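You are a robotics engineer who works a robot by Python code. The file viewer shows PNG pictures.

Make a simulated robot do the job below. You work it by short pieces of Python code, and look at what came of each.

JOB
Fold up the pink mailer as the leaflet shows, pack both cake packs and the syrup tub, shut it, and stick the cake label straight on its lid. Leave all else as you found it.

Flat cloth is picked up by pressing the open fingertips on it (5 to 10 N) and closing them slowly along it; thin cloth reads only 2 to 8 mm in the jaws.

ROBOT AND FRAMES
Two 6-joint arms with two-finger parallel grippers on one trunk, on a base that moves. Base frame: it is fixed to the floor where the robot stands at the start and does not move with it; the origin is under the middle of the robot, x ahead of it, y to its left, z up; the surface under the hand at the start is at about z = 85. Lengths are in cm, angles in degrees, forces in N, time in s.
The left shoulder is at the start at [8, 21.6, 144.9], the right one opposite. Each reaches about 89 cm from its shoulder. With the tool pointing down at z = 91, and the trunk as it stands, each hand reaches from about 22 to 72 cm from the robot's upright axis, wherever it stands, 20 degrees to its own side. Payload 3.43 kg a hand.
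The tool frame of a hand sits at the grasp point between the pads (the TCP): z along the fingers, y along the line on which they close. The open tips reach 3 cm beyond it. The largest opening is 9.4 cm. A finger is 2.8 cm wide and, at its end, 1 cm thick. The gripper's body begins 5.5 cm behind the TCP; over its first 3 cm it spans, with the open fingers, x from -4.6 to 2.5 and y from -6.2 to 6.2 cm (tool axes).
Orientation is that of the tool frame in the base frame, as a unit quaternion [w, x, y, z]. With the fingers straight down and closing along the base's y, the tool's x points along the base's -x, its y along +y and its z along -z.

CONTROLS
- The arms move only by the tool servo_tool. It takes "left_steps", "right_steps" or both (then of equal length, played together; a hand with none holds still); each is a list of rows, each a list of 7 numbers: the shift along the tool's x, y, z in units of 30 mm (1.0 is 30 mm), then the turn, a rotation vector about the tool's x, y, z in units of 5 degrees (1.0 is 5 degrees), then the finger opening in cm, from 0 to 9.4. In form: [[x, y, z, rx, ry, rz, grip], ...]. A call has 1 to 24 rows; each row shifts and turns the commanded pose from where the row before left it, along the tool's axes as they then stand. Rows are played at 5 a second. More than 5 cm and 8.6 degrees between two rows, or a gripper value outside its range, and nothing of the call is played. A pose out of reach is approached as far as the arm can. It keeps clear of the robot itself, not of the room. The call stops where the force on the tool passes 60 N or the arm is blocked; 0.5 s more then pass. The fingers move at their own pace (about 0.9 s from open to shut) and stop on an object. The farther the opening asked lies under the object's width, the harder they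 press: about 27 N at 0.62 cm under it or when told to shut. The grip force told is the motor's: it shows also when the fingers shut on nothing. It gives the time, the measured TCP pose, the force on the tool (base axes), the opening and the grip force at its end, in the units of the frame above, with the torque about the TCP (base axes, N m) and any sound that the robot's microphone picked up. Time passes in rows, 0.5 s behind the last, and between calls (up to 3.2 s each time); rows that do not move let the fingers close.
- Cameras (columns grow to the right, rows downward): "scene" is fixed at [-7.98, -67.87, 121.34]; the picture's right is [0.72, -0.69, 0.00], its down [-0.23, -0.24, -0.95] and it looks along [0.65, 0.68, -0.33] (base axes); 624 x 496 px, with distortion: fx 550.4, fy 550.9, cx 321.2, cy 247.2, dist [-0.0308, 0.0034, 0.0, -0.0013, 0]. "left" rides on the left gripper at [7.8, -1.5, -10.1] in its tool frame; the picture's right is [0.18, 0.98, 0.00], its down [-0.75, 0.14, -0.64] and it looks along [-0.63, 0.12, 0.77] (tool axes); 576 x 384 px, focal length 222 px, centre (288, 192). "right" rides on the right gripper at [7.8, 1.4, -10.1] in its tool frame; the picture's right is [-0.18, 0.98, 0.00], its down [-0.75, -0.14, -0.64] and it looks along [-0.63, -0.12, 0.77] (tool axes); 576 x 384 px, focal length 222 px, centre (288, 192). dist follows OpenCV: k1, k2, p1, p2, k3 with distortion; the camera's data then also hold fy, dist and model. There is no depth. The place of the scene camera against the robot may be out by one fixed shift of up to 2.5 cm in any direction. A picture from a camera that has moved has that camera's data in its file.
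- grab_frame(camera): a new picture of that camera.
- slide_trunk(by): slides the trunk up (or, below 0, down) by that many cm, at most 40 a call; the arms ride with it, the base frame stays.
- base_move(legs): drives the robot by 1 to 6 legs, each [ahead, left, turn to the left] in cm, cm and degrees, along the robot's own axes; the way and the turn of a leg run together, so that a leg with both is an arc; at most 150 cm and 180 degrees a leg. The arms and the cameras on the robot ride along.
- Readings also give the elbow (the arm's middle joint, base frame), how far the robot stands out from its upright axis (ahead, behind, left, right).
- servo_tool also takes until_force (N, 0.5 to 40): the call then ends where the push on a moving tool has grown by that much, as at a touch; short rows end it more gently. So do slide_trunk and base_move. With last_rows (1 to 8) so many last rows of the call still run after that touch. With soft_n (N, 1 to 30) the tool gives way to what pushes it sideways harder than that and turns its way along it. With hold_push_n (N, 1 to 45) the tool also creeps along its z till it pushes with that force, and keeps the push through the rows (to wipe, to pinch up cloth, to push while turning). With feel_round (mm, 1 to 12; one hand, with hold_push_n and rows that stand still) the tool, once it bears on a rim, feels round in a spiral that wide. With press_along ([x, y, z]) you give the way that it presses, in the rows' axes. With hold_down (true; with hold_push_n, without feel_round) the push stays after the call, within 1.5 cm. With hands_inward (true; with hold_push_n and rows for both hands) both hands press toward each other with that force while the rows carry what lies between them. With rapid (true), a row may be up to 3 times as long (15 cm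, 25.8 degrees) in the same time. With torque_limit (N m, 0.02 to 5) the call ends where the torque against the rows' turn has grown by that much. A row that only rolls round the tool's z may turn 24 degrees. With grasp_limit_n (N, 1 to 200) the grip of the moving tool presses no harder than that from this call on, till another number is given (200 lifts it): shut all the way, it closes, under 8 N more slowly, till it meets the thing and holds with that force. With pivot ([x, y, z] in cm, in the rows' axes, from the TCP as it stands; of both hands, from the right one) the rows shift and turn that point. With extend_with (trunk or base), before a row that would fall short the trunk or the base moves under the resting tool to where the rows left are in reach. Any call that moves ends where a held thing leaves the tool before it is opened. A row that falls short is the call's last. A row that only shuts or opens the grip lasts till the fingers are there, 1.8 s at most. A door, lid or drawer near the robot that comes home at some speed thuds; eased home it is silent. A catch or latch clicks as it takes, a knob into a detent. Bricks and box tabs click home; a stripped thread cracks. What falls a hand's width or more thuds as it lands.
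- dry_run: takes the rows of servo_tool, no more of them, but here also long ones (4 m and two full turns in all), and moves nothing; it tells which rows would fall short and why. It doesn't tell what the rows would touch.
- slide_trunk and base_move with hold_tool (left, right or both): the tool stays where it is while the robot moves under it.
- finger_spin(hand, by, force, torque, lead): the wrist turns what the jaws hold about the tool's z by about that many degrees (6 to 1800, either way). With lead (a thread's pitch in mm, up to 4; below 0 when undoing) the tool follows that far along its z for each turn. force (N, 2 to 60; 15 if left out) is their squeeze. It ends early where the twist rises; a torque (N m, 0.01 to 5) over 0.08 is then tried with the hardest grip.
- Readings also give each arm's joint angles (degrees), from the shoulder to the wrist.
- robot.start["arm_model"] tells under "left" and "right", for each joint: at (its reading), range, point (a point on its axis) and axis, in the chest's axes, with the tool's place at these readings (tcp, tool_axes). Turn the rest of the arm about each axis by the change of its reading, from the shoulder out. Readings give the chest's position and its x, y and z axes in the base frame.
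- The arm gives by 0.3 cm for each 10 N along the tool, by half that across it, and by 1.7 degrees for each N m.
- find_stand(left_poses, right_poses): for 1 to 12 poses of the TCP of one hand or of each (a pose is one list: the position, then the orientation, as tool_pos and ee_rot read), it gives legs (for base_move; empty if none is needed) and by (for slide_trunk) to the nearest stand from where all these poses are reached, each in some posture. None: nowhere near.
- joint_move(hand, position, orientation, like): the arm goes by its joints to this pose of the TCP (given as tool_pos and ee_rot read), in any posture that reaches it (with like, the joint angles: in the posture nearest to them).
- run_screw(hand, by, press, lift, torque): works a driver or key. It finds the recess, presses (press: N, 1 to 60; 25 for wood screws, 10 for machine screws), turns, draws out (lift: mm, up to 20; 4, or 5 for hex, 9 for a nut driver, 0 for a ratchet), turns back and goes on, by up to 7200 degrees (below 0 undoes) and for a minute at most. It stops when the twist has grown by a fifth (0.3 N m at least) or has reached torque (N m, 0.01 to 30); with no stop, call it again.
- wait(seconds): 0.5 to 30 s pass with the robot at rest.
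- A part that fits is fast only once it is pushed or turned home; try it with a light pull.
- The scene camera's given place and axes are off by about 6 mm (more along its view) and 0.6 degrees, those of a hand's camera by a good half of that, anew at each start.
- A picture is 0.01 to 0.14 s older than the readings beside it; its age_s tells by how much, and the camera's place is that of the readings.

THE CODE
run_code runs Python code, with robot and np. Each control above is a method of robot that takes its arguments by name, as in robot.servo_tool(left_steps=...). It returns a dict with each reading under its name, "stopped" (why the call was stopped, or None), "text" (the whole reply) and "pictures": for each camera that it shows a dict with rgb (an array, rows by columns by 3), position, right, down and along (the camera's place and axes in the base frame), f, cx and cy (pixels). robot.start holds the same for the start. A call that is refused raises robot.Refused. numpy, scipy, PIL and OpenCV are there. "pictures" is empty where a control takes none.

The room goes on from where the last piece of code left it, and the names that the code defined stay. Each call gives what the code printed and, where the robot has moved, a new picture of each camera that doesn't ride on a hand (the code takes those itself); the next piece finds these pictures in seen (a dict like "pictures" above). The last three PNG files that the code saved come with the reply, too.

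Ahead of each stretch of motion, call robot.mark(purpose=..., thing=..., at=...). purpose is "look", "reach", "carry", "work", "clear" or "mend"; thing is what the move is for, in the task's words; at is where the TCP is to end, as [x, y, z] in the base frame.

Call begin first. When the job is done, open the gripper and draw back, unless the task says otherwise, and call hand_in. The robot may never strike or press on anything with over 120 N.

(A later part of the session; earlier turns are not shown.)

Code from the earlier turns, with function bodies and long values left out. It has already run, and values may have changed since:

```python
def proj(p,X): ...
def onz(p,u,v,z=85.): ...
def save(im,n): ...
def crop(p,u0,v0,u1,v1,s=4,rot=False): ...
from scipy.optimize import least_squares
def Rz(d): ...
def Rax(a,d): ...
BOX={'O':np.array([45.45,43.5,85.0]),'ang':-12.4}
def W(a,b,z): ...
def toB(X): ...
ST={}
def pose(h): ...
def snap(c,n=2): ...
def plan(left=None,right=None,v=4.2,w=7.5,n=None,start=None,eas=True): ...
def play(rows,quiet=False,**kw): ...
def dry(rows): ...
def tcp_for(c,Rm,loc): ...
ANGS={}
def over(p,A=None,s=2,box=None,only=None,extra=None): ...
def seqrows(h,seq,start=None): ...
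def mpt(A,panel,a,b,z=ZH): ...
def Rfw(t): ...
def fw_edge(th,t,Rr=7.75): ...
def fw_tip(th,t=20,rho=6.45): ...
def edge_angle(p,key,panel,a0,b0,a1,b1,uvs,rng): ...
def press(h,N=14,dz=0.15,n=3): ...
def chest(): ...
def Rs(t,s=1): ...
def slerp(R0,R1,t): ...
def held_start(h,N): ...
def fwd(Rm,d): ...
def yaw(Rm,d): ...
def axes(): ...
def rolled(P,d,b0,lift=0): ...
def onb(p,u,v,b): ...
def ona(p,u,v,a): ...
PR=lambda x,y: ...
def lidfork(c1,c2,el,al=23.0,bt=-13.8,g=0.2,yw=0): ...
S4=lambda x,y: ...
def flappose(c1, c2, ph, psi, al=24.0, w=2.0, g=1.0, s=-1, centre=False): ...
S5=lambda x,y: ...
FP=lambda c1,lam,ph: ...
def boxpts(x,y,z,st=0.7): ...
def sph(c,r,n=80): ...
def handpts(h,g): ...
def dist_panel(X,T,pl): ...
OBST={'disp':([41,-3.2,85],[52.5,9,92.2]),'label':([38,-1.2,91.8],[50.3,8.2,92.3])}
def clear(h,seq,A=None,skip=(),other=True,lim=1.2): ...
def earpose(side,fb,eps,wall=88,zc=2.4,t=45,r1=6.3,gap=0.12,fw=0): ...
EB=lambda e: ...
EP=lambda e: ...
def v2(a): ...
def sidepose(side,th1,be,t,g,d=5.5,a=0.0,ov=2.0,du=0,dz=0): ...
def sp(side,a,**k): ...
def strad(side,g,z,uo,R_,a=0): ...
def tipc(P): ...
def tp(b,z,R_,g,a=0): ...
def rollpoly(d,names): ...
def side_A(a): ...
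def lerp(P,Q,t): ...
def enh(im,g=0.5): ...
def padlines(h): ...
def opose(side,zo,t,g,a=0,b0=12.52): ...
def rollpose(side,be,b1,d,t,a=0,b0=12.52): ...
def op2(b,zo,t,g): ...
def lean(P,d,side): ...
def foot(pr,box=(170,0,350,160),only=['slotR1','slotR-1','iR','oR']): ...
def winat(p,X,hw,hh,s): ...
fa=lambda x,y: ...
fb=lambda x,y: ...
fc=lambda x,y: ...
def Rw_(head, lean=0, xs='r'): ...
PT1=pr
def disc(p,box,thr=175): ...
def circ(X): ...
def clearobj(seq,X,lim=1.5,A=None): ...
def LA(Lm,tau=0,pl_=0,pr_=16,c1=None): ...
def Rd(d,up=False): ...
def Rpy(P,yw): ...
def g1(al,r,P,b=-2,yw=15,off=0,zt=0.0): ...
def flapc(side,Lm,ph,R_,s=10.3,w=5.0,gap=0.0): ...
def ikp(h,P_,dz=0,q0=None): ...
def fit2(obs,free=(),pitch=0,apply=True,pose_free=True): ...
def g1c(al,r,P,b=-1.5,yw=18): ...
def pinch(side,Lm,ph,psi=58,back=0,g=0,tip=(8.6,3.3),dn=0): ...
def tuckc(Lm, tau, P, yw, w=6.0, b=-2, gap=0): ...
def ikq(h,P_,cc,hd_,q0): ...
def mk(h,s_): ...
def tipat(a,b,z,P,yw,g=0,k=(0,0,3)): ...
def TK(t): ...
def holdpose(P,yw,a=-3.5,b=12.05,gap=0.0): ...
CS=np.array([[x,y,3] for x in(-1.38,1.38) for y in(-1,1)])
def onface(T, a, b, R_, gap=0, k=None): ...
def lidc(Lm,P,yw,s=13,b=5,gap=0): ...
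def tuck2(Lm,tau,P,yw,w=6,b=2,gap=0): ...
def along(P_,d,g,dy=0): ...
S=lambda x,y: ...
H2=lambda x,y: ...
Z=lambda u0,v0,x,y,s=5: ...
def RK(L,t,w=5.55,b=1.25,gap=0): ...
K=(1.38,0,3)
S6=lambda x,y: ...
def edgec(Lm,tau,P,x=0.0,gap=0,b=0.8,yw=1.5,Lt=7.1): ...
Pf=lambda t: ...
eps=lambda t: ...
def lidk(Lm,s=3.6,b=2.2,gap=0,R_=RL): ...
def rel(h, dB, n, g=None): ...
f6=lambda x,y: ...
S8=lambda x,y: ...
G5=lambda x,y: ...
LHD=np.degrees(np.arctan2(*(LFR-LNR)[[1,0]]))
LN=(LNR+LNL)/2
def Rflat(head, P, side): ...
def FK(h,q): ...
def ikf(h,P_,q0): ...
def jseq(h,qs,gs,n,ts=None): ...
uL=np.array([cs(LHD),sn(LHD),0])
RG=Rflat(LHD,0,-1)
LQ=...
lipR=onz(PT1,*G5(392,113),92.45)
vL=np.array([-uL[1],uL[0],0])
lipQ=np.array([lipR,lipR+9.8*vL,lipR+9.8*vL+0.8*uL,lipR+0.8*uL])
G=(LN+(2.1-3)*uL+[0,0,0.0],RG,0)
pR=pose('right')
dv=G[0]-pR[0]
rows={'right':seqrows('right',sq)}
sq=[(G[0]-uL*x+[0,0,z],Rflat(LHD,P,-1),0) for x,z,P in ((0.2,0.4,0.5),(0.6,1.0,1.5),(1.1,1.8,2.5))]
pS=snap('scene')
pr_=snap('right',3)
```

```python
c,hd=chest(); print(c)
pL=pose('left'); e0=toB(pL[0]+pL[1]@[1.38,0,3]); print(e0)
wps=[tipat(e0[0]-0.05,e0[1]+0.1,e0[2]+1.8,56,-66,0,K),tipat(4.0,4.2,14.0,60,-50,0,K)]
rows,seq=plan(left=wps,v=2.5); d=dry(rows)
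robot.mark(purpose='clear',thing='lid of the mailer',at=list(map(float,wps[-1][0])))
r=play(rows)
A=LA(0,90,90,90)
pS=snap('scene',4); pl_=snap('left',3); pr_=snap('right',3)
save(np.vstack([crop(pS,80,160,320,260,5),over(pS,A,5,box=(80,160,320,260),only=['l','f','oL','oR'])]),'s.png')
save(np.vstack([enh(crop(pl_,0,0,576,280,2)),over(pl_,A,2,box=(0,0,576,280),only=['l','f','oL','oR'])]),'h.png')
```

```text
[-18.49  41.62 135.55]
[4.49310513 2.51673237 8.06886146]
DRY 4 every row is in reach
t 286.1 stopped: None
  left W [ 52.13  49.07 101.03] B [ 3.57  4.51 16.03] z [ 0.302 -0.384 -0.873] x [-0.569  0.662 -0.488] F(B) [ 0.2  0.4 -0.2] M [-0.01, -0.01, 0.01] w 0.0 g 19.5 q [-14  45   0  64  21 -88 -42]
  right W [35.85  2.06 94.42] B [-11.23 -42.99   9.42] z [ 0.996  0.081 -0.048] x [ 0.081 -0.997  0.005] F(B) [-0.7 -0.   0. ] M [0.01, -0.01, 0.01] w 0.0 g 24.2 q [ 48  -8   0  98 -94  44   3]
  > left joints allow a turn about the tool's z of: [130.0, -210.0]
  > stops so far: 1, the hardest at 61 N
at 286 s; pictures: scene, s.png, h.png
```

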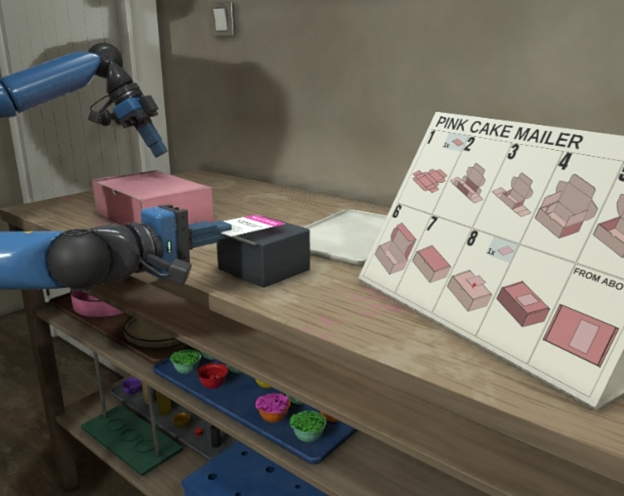

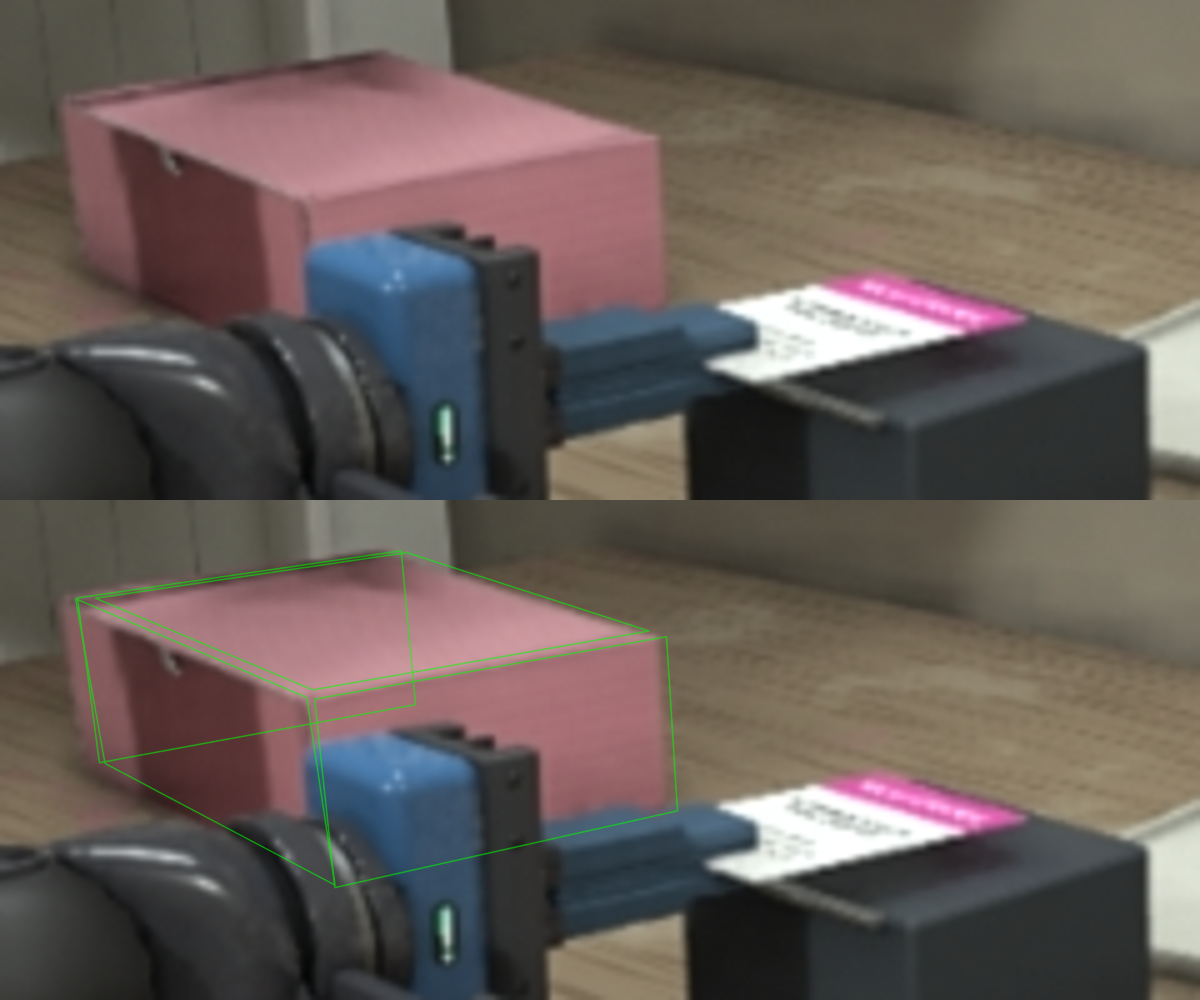

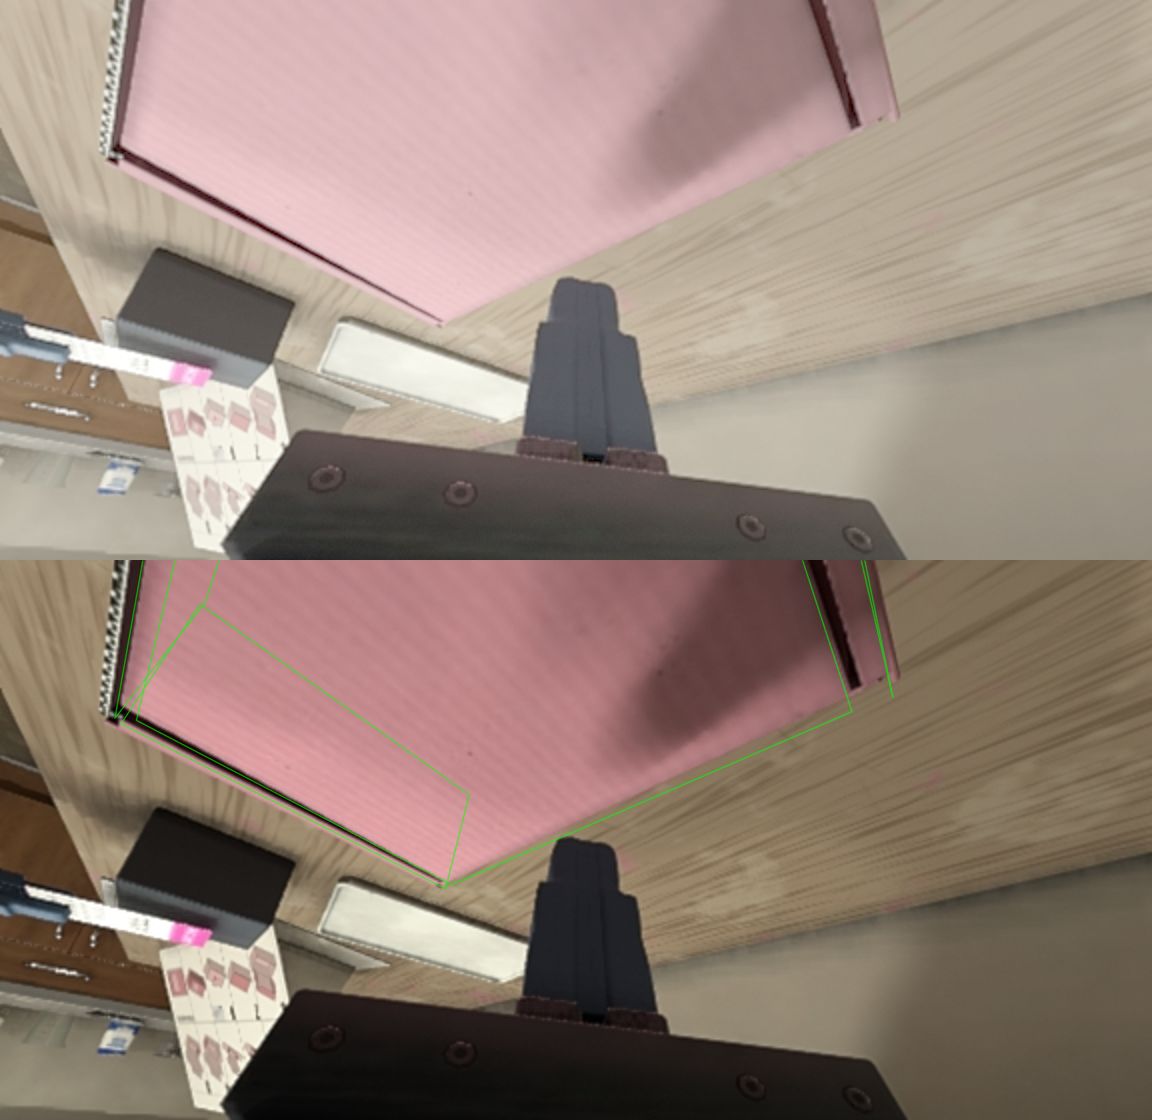

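```python
save(np.vstack([np.hstack([enh(crop(pl_,30,50,90,100,8)),enh(crop(pl_,400,30,460,80,8))]),np.hstack([enh(crop(pl_,190,135,250,185,8)),enh(crop(pr_,250,60,310,110,8))])]),'h.png')
save(enh(crop(pS,80,160,230,230,8)),'s.png')
save(np.vstack([enh(crop(pS,205,205,295,245,12))]),'g.png')
```

```text
at 286 s; pictures: h.png, s.png, g.png
```

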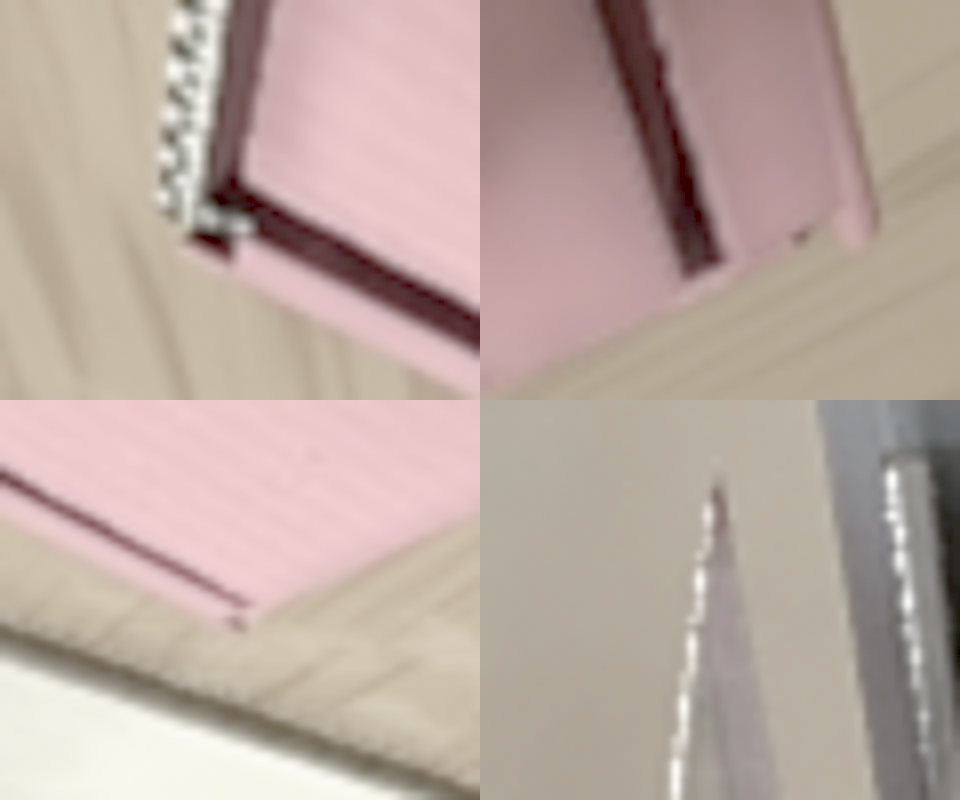

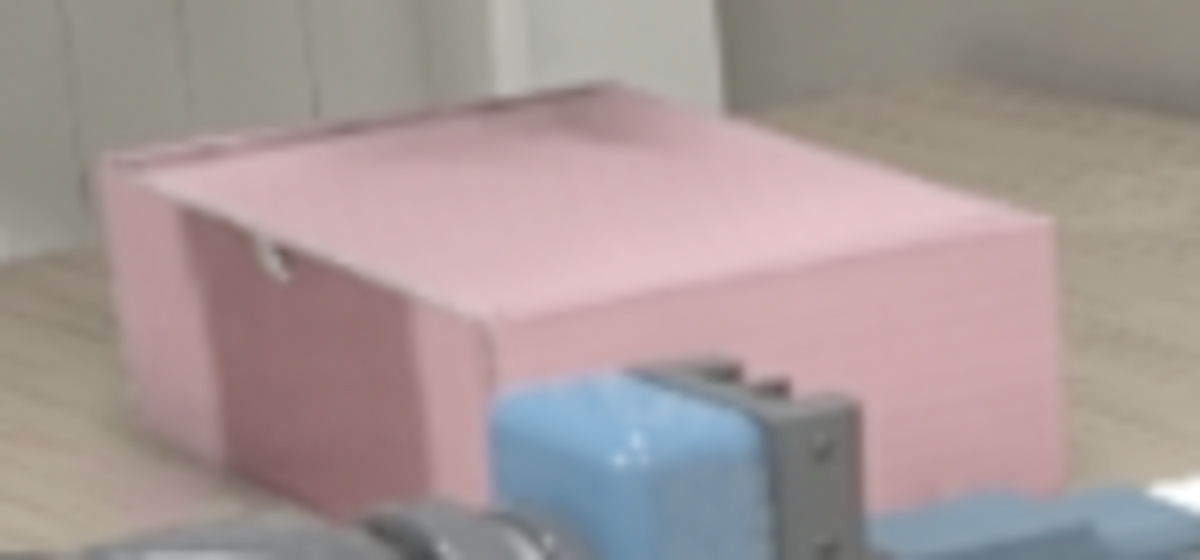

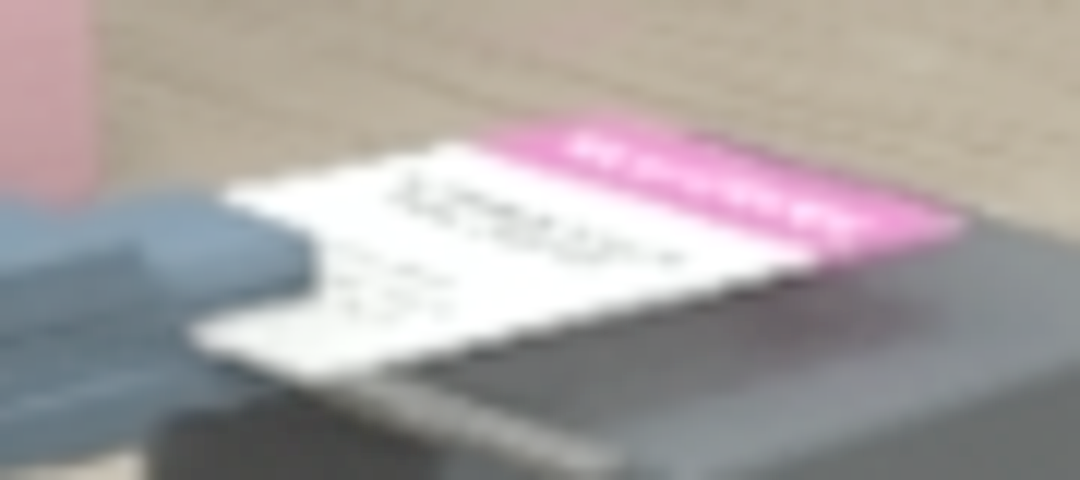

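```python
ANGS.update(LA(-1,90,90,90))
Z8=lambda u0,v0,x,y,s=8:(u0+x/s-0.44,v0+y/s-0.44)
obs=[(pl_,'f',-15.8,-12.06,*Z8(30,50,185,222)),(pl_,'oR',-8.05,-20.2,*Z8(30,50,200,245)),(pl_,'oL',8.05,20.2,*Z8(400,30,862-480,232)),(pl_,'oR',8.05,-20.2,*Z8(190,135,243,628-400)),
(pl_,'l',15.85,11.28,*Z8(400,30,672-480,275)),(pl_,'l',31.3,-11.28,*Z8(30,50,243,182)),
(pS,'oL',-8.05,20.2,*Z8(80,160,104,160)),(pS,'oR',-8.05,-20.2,*Z8(80,160,492,322)),(pS,'oR',8.05,-20.2,*Z8(80,160,1052,222)),(pS,'oL',8.05,20.2,*Z8(80,160,612,82))]
fit2(obs,free=('l','f','b')); print(BOX)
pR=pose('right')
def labpts(x,P_=None):
    p,Rm=P_ or pose('right')[:2]
    L=np.array([[3.8,0,0],[3.8,0,11.4],[-3.8,0,11.4],[-3.8,0,0]],float)
    Rl=Rax([0,1,0],x[2])@Rax([1,0,0],x[3]); return (L@Rl.T+[x[0],x[4],x[1]])@Rm.T+p
G12=lambda x,y:(205+x/12-0.46,205+y/12-0.46)
lo=[(pr_,0,200+367/5-0.4,10+520/5-0.4),(pr_,1,*Z8(250,60,718-480,478-400)),(pS,0,*G12(305,382)),(pS,1,*G12(975,222)),(pS,2,*G12(605,103))]
def rs(x):
    X=labpts(x); return np.concatenate([proj(p,X[i])[0]-(u,v) for p,i,u,v in lo]+[[x[4]*10]])
f=least_squares(rs,[0,0.9,0,0,0]); print(f.x.round(2),rs(f.x).round(1)); LX=f.x
save(over(pl_,ANGS,2,box=(0,0,576,280),only=['l','f','oL','oR'],extra=[labpts(LX)]),'h.png')
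```

```text
shift(B) [-0.55 -0.01  0.  ] dang 0.88 pitch 0.0 {'l': 89.1, 'f': 88.1, 'b': 92.2} Lambda -1.3 
res [-0.1 -0.  -0.1 -0.7 -0.9 -0.1  0.8 -0.3  0.6 -0.2  0.2  0.1 -0.1  0.5
  0.4  0.4  0.4  0.1  1.1  0.6]
{'O': array([47.86821536, 44.68574473, 85.        ]), 'ang': np.float64(-0.9148925006867349)}
[ 0.2   0.77 -1.07  0.49 -0.01] [ 0.2  0.2 -0.4 -0.3  0.9 -0.3 -0.5 -0.4 -0.3  1.1 -0.1]
at 286 s; pictures: h.png
```

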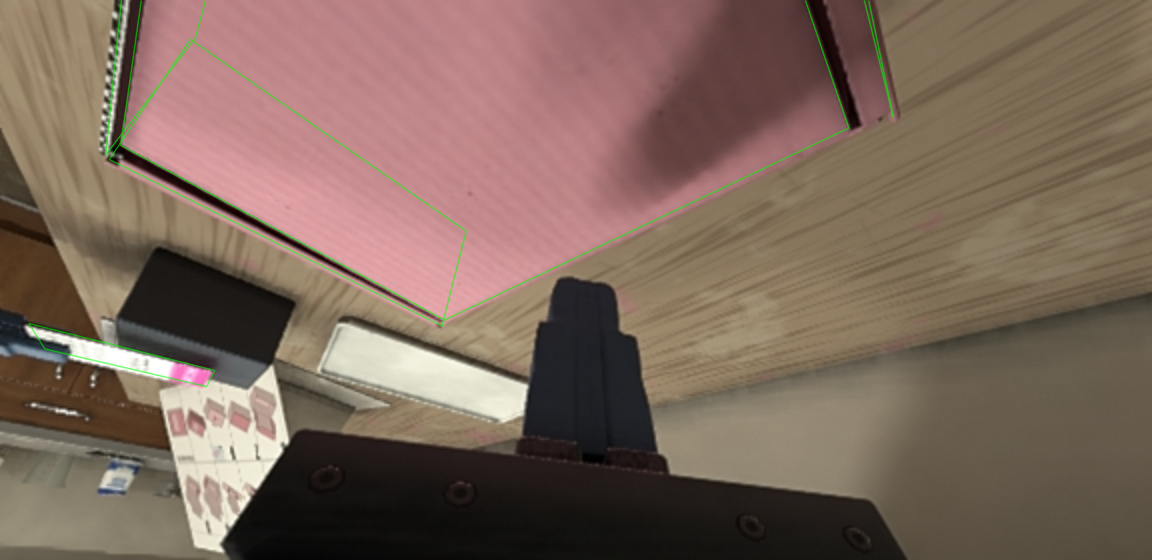

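```python
def labpose(dz=0,P=8.0,a=-0.05,b=-2.05,x=None,dyaw=0):
    # far edge of the label dz above the lid, label square to the box
    x=LX if x is None else x
    Rl=Rflat(BOX['ang']+dyaw,P,-1); Rm=Rl@(Rax([0,1,0],x[2])).T
    far=np.array([x[0],x[4],x[1]])+Rax([0,1,0],x[2])@Rax([1,0,0],x[3])@[0,0,11.4]
    return (W(a+5.7,b,8.25+dz)-Rm@far,Rm,0)
LX[2]=-0.6
HVR=labpose(1.3); print(toB(HVR[0]).round(2)); print(np.array([toB(X) for X in labpts(LX,HVR[:2])]).round(2))
pR=pose('right'); q0=ikf('right',pR,ST['right_joint angles']); qE=ikf('right',HVR,[-30,2,0,92,-71,-41,-17]); print(q0.round(1),qE.round(1))
qm=np.array([8,-11,0,105,-85,0,-6.]); q1_=np.array([38,-9,0,102,-92,33,1.])
for n in range(14,22):
    sq,Q=jseq('right',[q0,q1_,qm,qE],[0,0,0,0],n,ts=[0,0.16,0.52,1]); sq[-1]=HVR
    try: rows={'right':seqrows('right',sq)}; break
    except AssertionError: pass
print(np.array([np.r_[s[0],labpts(LX,s[:2])[2],s[1][:,2]] for s in sq]).round(1))
del OBST['label']
clear('right',sq,A=ANGS,lim=2.5); d=dry(rows)
```

```text
[-6.41 -1.84 11.13]
[[-5.65 -5.85 11.04]
 [ 5.65 -5.85  9.55]
 [ 5.65  1.75  9.55]
 [-5.65  1.75 11.04]]
[ 48.1  -7.7   0.   97.7 -94.   44.1   2.6] [-30.9   1.2   0.   94.8 -70.8 -41.6 -18.6]
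[[ 3.660e+01  3.100e+00  9.540e+01  4.850e+01  7.400e+00  9.510e+01
   1.000e+00  0.000e+00 -0.000e+00]
 [ 3.790e+01  5.300e+00  9.710e+01  4.980e+01  9.400e+00  9.720e+01
   1.000e+00  0.000e+00  0.000e+00]
 [ 3.910e+01  7.700e+00  9.800e+01  5.110e+01  1.180e+01  9.840e+01
   1.000e+00  0.000e+00  0.000e+00]
 [ 4.010e+01  1.060e+01  9.870e+01  5.210e+01  1.450e+01  9.930e+01
   1.000e+00  0.000e+00  1.000e-01]
 [ 4.080e+01  1.370e+01  9.910e+01  5.290e+01  1.750e+01  1.000e+02
   1.000e+00  0.000e+00  1.000e-01]
 [ 4.130e+01  1.690e+01  9.930e+01  5.340e+01  2.050e+01  1.002e+02
   1.000e+00 -0.000e+00  1.000e-01]
 [ 4.150e+01  2.000e+01  9.920e+01  5.360e+01  2.350e+01  1.001e+02
   1.000e+00 -0.000e+00  1.000e-01]
 [ 4.160e+01  2.310e+01  9.900e+01  5.380e+01  2.650e+01  9.970e+01
   1.000e+00 -0.000e+00  1.000e-01]
 [ 4.190e+01  2.630e+01  9.860e+01  5.410e+01  2.960e+01  9.920e+01
   1.000e+00 -0.000e+00  0.000e+00]
 [ 4.210e+01  2.970e+01  9.820e+01  5.440e+01  3.290e+01  9.850e+01
   1.000e+00 -0.000e+00  0.000e+00]
 [ 4.230e+01  3.350e+01  9.770e+01  5.450e+01  3.670e+01  9.750e+01
   1.000e+00 -0.000e+00 -0.000e+00]
 [ 4.210e+01  3.760e+01  9.700e+01  5.440e+01  4.090e+01  9.630e+01
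   1.000e+00 -0.000e+00 -1.000e-01]
 [ 4.180e+01  4.110e+01  9.640e+01  5.390e+01  4.450e+01  9.520e+01
   1.000e+00 -0.000e+00 -1.000e-01]
 [ 4.140e+01  4.290e+01  9.610e+01  5.350e+01  4.630e+01  9.460e+01
   1.000e+00 -0.000e+00 -1.000e-01]]
CLEAR right {('fing', 'disp'): (1.96, 0), ('fing', 'f'): (1.75, 13), ('fing', 'l'): (1.8, 13), ('fing', 't'): (1.99, 13)}
DRY 14 every row is in reach
at 286 s; pictures: scene
```

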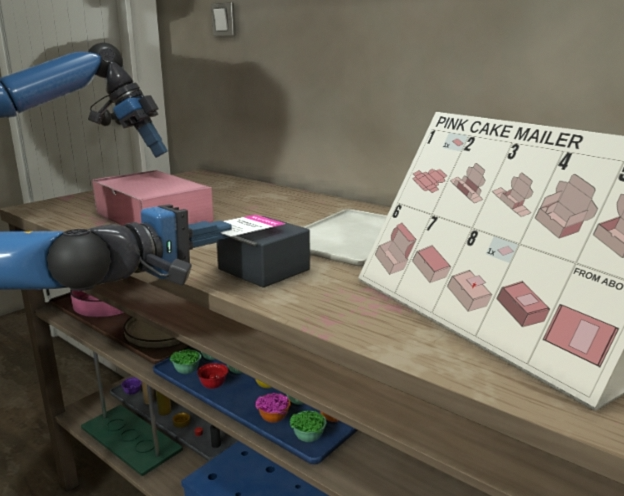

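```python
HVR=labpose(1.7); qE=ikf('right',HVR,qE)
sq,Q=jseq('right',[q0,q1_,qm,qE],[0,0,0,0],16,ts=[0,0.16,0.52,1]); sq[-1]=HVR
rows={'right':seqrows('right',sq)}; d=dry(rows)
if 'every row' in d['text']:
    robot.mark(purpose='carry',thing='cake label',at=list(map(float,labpose(0)[0])))
    r=play(rows)
    pS=snap('scene',4); pl_=snap('left',3); pr_=snap('right',3)
    EX=[labpts(LX)]; OB=['l','f','oL','oR']
    save(np.vstack([crop(pS,60,140,240,240,6),over(pS,ANGS,6,box=(60,140,240,240),only=OB,extra=EX)]),'s.png')
    save(np.vstack([enh(crop(pl_,0,0,576,220,2)),over(pl_,ANGS,2,box=(0,0,576,220),only=OB,extra=EX),over(pr_,ANGS,2,box=(0,0,576,260),only=OB,extra=EX)]),'h.png')
```

```text
DRY 16 every row is in reach
t 290.2 stopped: None
  left W [ 52.13  49.06 100.99] B [ 4.19  4.44 15.99] z [ 0.295 -0.389 -0.873] x [-0.557  0.672 -0.488] F(B) [ 0.1 -0.4 -0.9] M [-0.02, 0.03, -0.02] w 0.0 g 19.9 q [-14  45   0  63  21 -88 -42]
  right W [41.1  42.86 96.71] B [-6.74 -1.93 11.71] z [ 0.991 -0.007 -0.133] x [-0.007 -1.    -0.003] F(B) [ 0.4 -0.2 -0.6] M [-0.01, 0.0, 0.02] w 0.0 g 23.7 q [-31   1   0  96 -70 -42 -19]
  > right joints allow a turn about the tool's z of: [190.0, -150.0]
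  > stops so far: 1, the hardest at 61 N
at 290 s; pictures: scene, s.png, h.png
```

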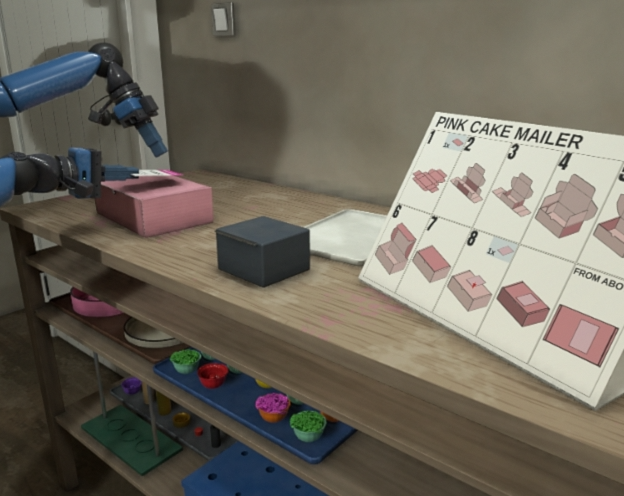

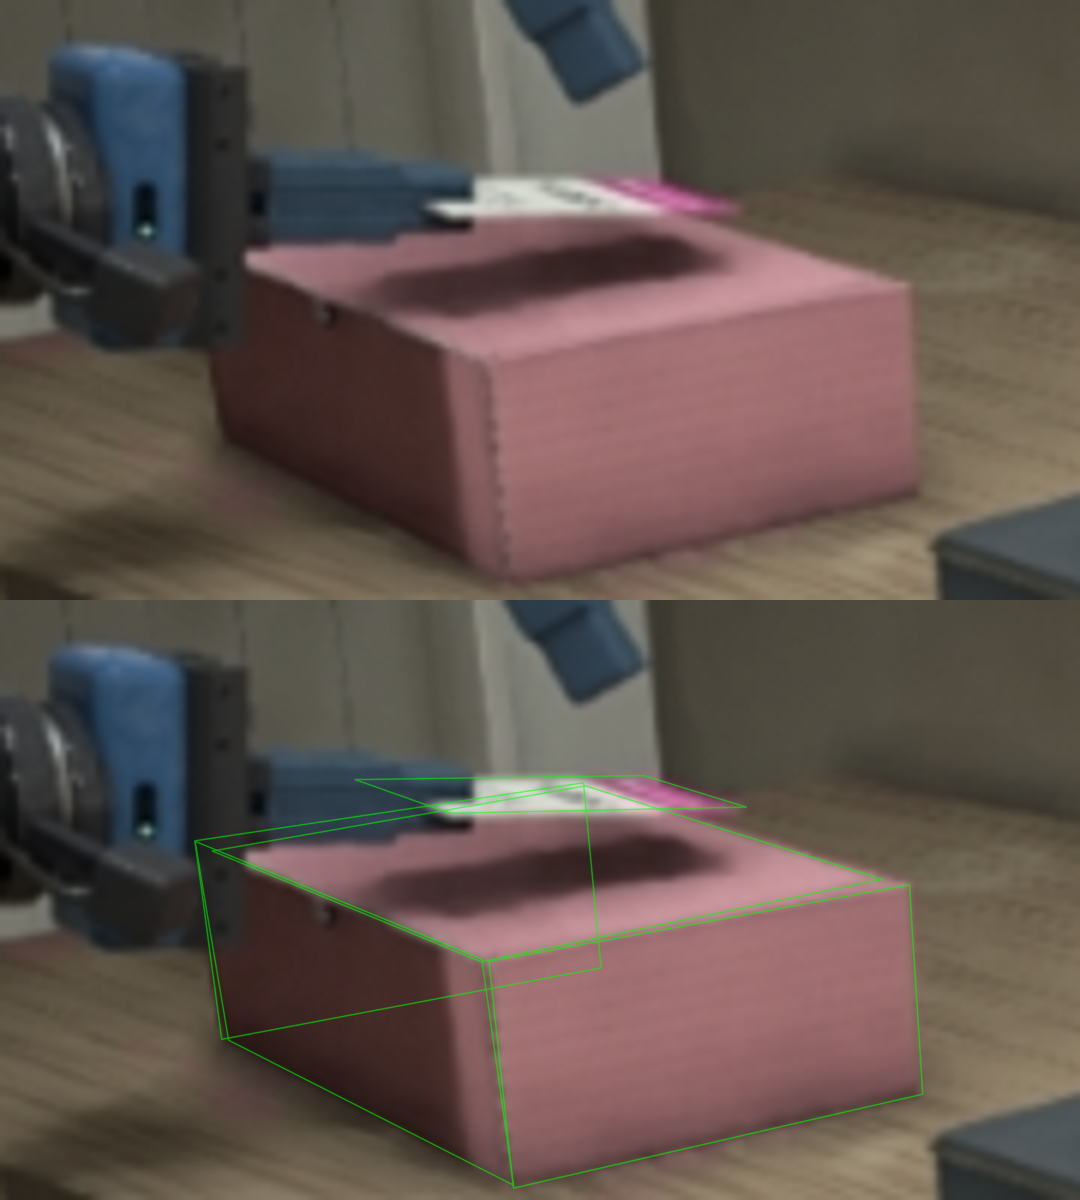

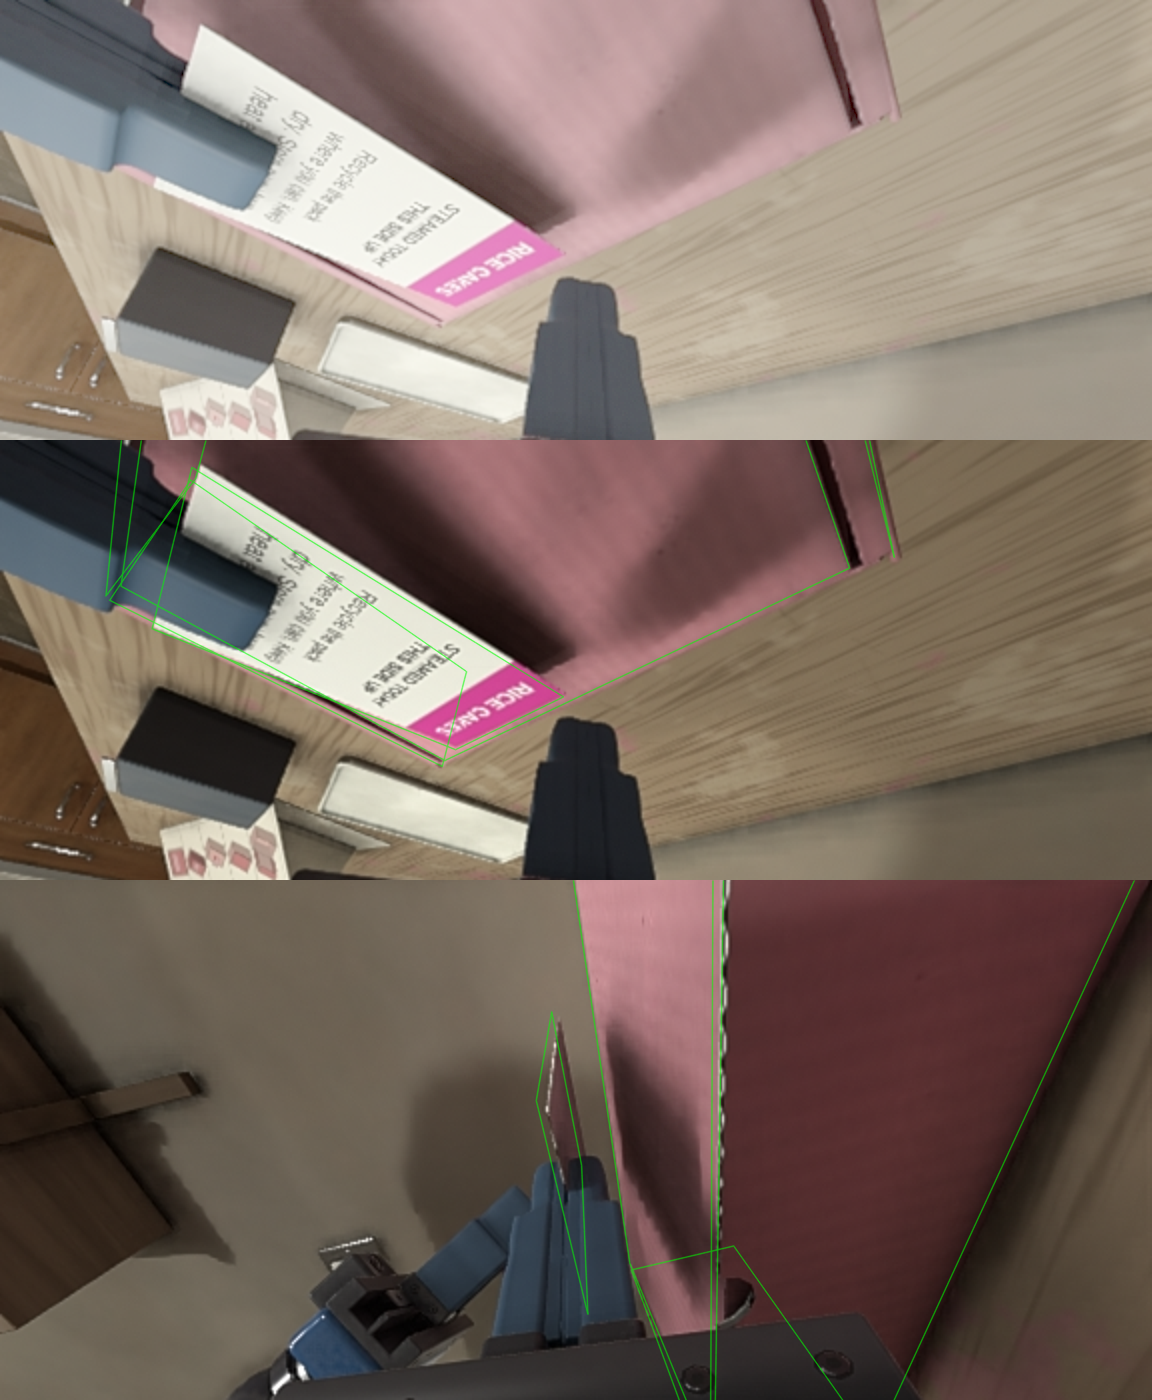

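```python
g_=robot.grab_frame(camera='right'); print({k:g_[k] for k in g_ if 'tool_pos' in k or 'ee_rot' in k}); print(ST['right_tool_pos'],ST['right_ee_rot'])
save(np.vstack([np.hstack([enh(crop(pl_,80,0,130,50,8)),enh(crop(pl_,255,100,305,150,8)),enh(crop(pl_,205,125,255,175,8))]),
 np.hstack([enh(crop(pl_,60,70,110,120,8)),enh(crop(pr_,255,55,305,105,8)),enh(crop(pr_,255,100,305,150,8))])]),'h.png')
save(enh(crop(pS,120,160,200,190,14)),'s.png')
```

```text
{}
[41.1, 42.86, 96.71] [0.461, -0.525, 0.539, -0.47]
at 290 s; pictures: h.png, s.png
```

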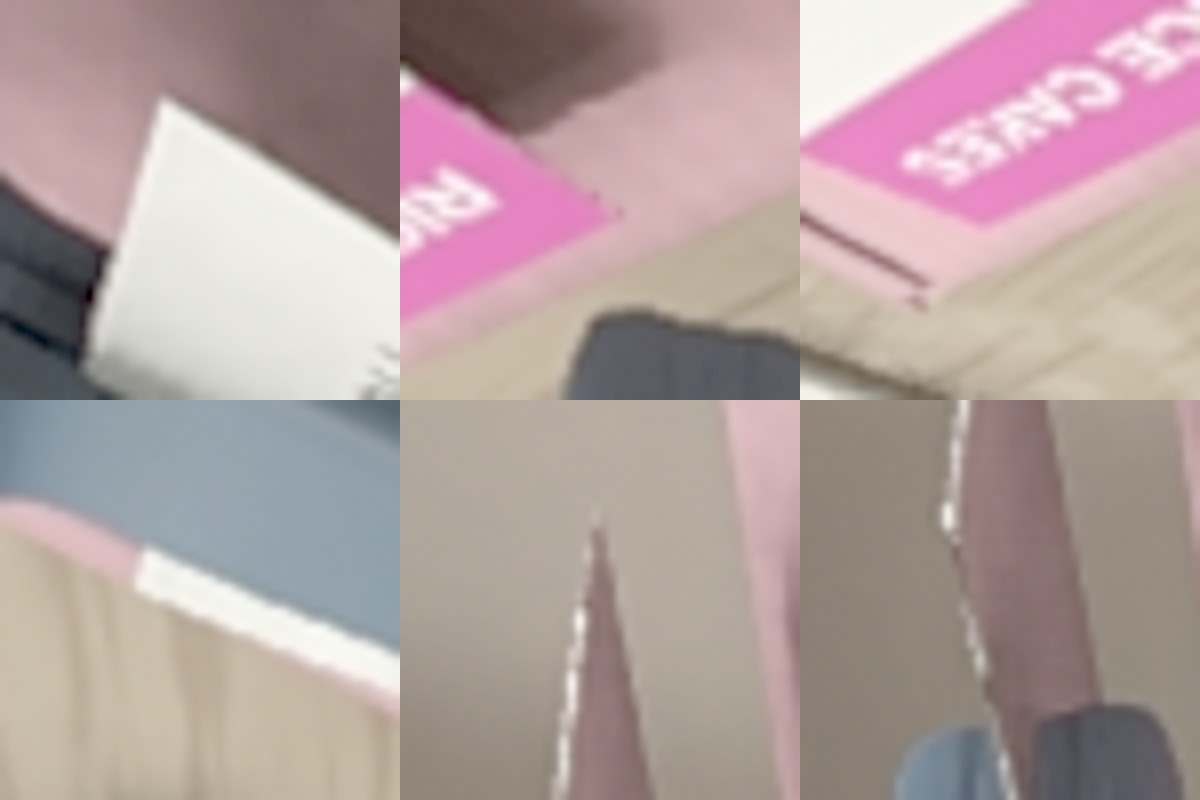

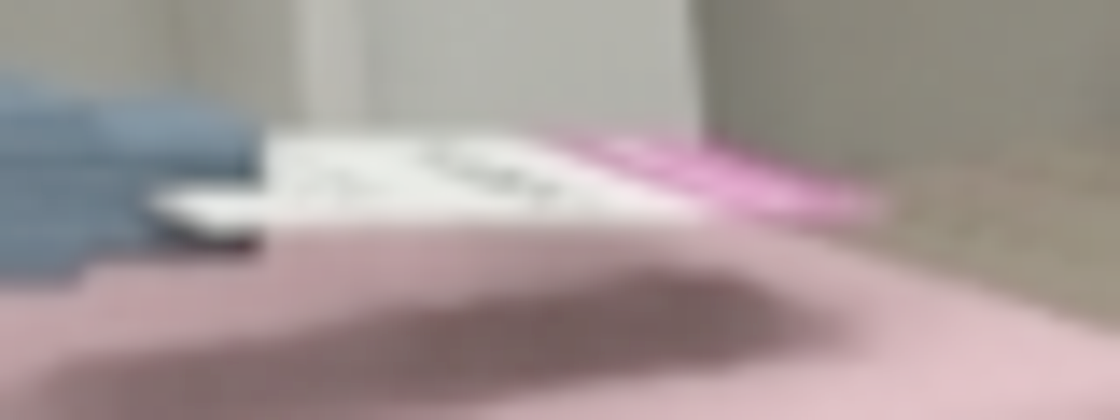

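```python
lo=[(pl_,3,*Z8(80,0,163,96)),(pl_,2,*Z8(255,100,622-400,214)),(pl_,1,*Z8(205,125,985-800,229)),(pl_,0,*Z8(60,70,133,588-400)),
    (pr_,1,*Z8(255,55,598-400,512-400)),(pr_,0,*Z8(255,100,945-800,520-400)),(pS,0,120+212/14-0.46,160+233/14-0.46),(pS,1,120+905/14-0.46,160+208/14-0.46)]
def labW(x):
    L=np.array([[-5.7,-3.8,0],[5.7,-3.8,0],[5.7,3.8,0],[-5.7,3.8,0]])
    return np.array([W(*X) for X in L@(Rz(x[3])@Rax([0,1,0],x[4])@Rax([1,0,0],x[5])).T+x[:3]])
def rs(x):
    X=labW(x); return np.concatenate([proj(p,X[i])[0]-(u,v) for p,i,u,v in lo]+[[x[5]*0.5]])
f=least_squares(rs,[0,-2,10.7,0,8,0]); print(f.x.round(2),rs(f.x).round(1)); LF=f.x
print(np.array([toB(X) for X in labW(LF)]).round(2))
print('camera-implied TCP', toB(pr_['position']-pose('right')[1]@[7.8,1.4,-10.1]).round(2),'commanded',toB(HVR[0]).round(2),'read',toB(pose('right')[0]).round(2))
```

```text
[-0.29 -1.94 10.79 -0.32  7.68  0.88] [-0.5 -0.5  1.2  0.4  0.9 -0.8  0.9 -1.8 -1.1 -1.8 -1.6 -0.3 -0.2 -0.4
 -0.2  0.9  0.4]
[[-5.96 -5.7  11.5 ]
 [ 5.33 -5.77  9.97]
 [ 5.39  1.83 10.09]
 [-5.91  1.9  11.61]]
camera-implied TCP [-6.8  -1.8  11.48] commanded [-6.41 -1.84 11.53] read [-6.74 -1.93 11.71]
at 290 s; pictures: none, as the robot has not moved
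```

```python
pR=pose('right'); n=5
# right: shift and a small turn about the label's middle, as relative rows
Rn=Rz(0.3)@pR[1]; cen=W(*LF[:3]); pn=cen+Rz(0.3)@(pR[0]-cen)+Rz(BOX['ang'])@np.array([0.3,-0.1,-1.78])
dv=pn-pR[0]
sq=[(pR[0]+dv*np.array([fx,fx,fz]),slerp(pR[1],Rn,fx),0) for fx,fz in ((0.5,0.2),(1,0.5),(1,0.78),(1,0.93),(1,1))]
RL2=Rpy(60,-50); kf=CS[2] if (Rz(-BOX['ang'])@RL2@CS[2])[0]<(Rz(-BOX['ang'])@RL2@CS[3])[0] else CS[3]; print(kf)
def lp(a,b,z): return (tcp_for(W(a,b,z),RL2,kf),RL2,0)
rl,seq=plan(left=[lp(4.0,0.3,12.6),lp(4.3,-2.3,9.4)],n=5)
rows2={'left':rl['left'],'right':seqrows('right',sq)}; print(len(rl['left'])); d=dry(rows2)
clear('left',seq['left'],A=ANGS,other=sq,lim=2.0)
if 'every row' in d['text']:
    r=play(rows2)
    pS=snap('scene',4); pl_=snap('left',3); pr_=snap('right',3)
    TG=[np.array([W(a,b,8.25) for a,b in ((-5.7,-5.85),(5.7,-5.85),(5.7,1.75),(-5.7,1.75))])]
    save(np.vstack([crop(pS,60,140,240,240,6),over(pS,ANGS,6,box=(60,140,240,240),only=OB,extra=TG)]),'s.png')
    save(np.vstack([over(pl_,ANGS,2,box=(0,0,576,240),only=OB,extra=TG),enh(crop(pr_,192,30,384,180,6))]),'h.png')
```

```text
[ 1.38 -1.    3.  ]
5
DRY 5 every row is in reach
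CLEAR left {('fing', 'l'): (1.37, 4)}
t 291.7 stopped: None
  left W [52.79 43.03 97.72] B [ 4.95 -1.58 12.72] z [ 0.32  -0.382 -0.867] x [-0.556  0.665 -0.499] F(B) [ 0.7  1.5 -0.2] M [0.02, -0.02, 0.0] w 0.0 g 20.3 q [-19  46   0  54  19 -77 -39]
  right W [41.39 42.75 94.91] B [-6.45 -2.04  9.91] z [ 0.99  -0.002 -0.138] x [-0.002 -1.     0.001] F(B) [ 0.9 -0.2  0.1] M [-0.05, 0.0, -0.02] w 0.0 g 24.0 q [-30   1   0  93 -73 -40 -16]
  > left joints allow a turn about the tool's z of: [130.0, -210.0]
  > right joints allow a turn about the tool's z of: [180.0, -150.0]
  > stops so far: 1, the hardest at 61 N
at 292 s; pictures: scene, s.png, h.png
```

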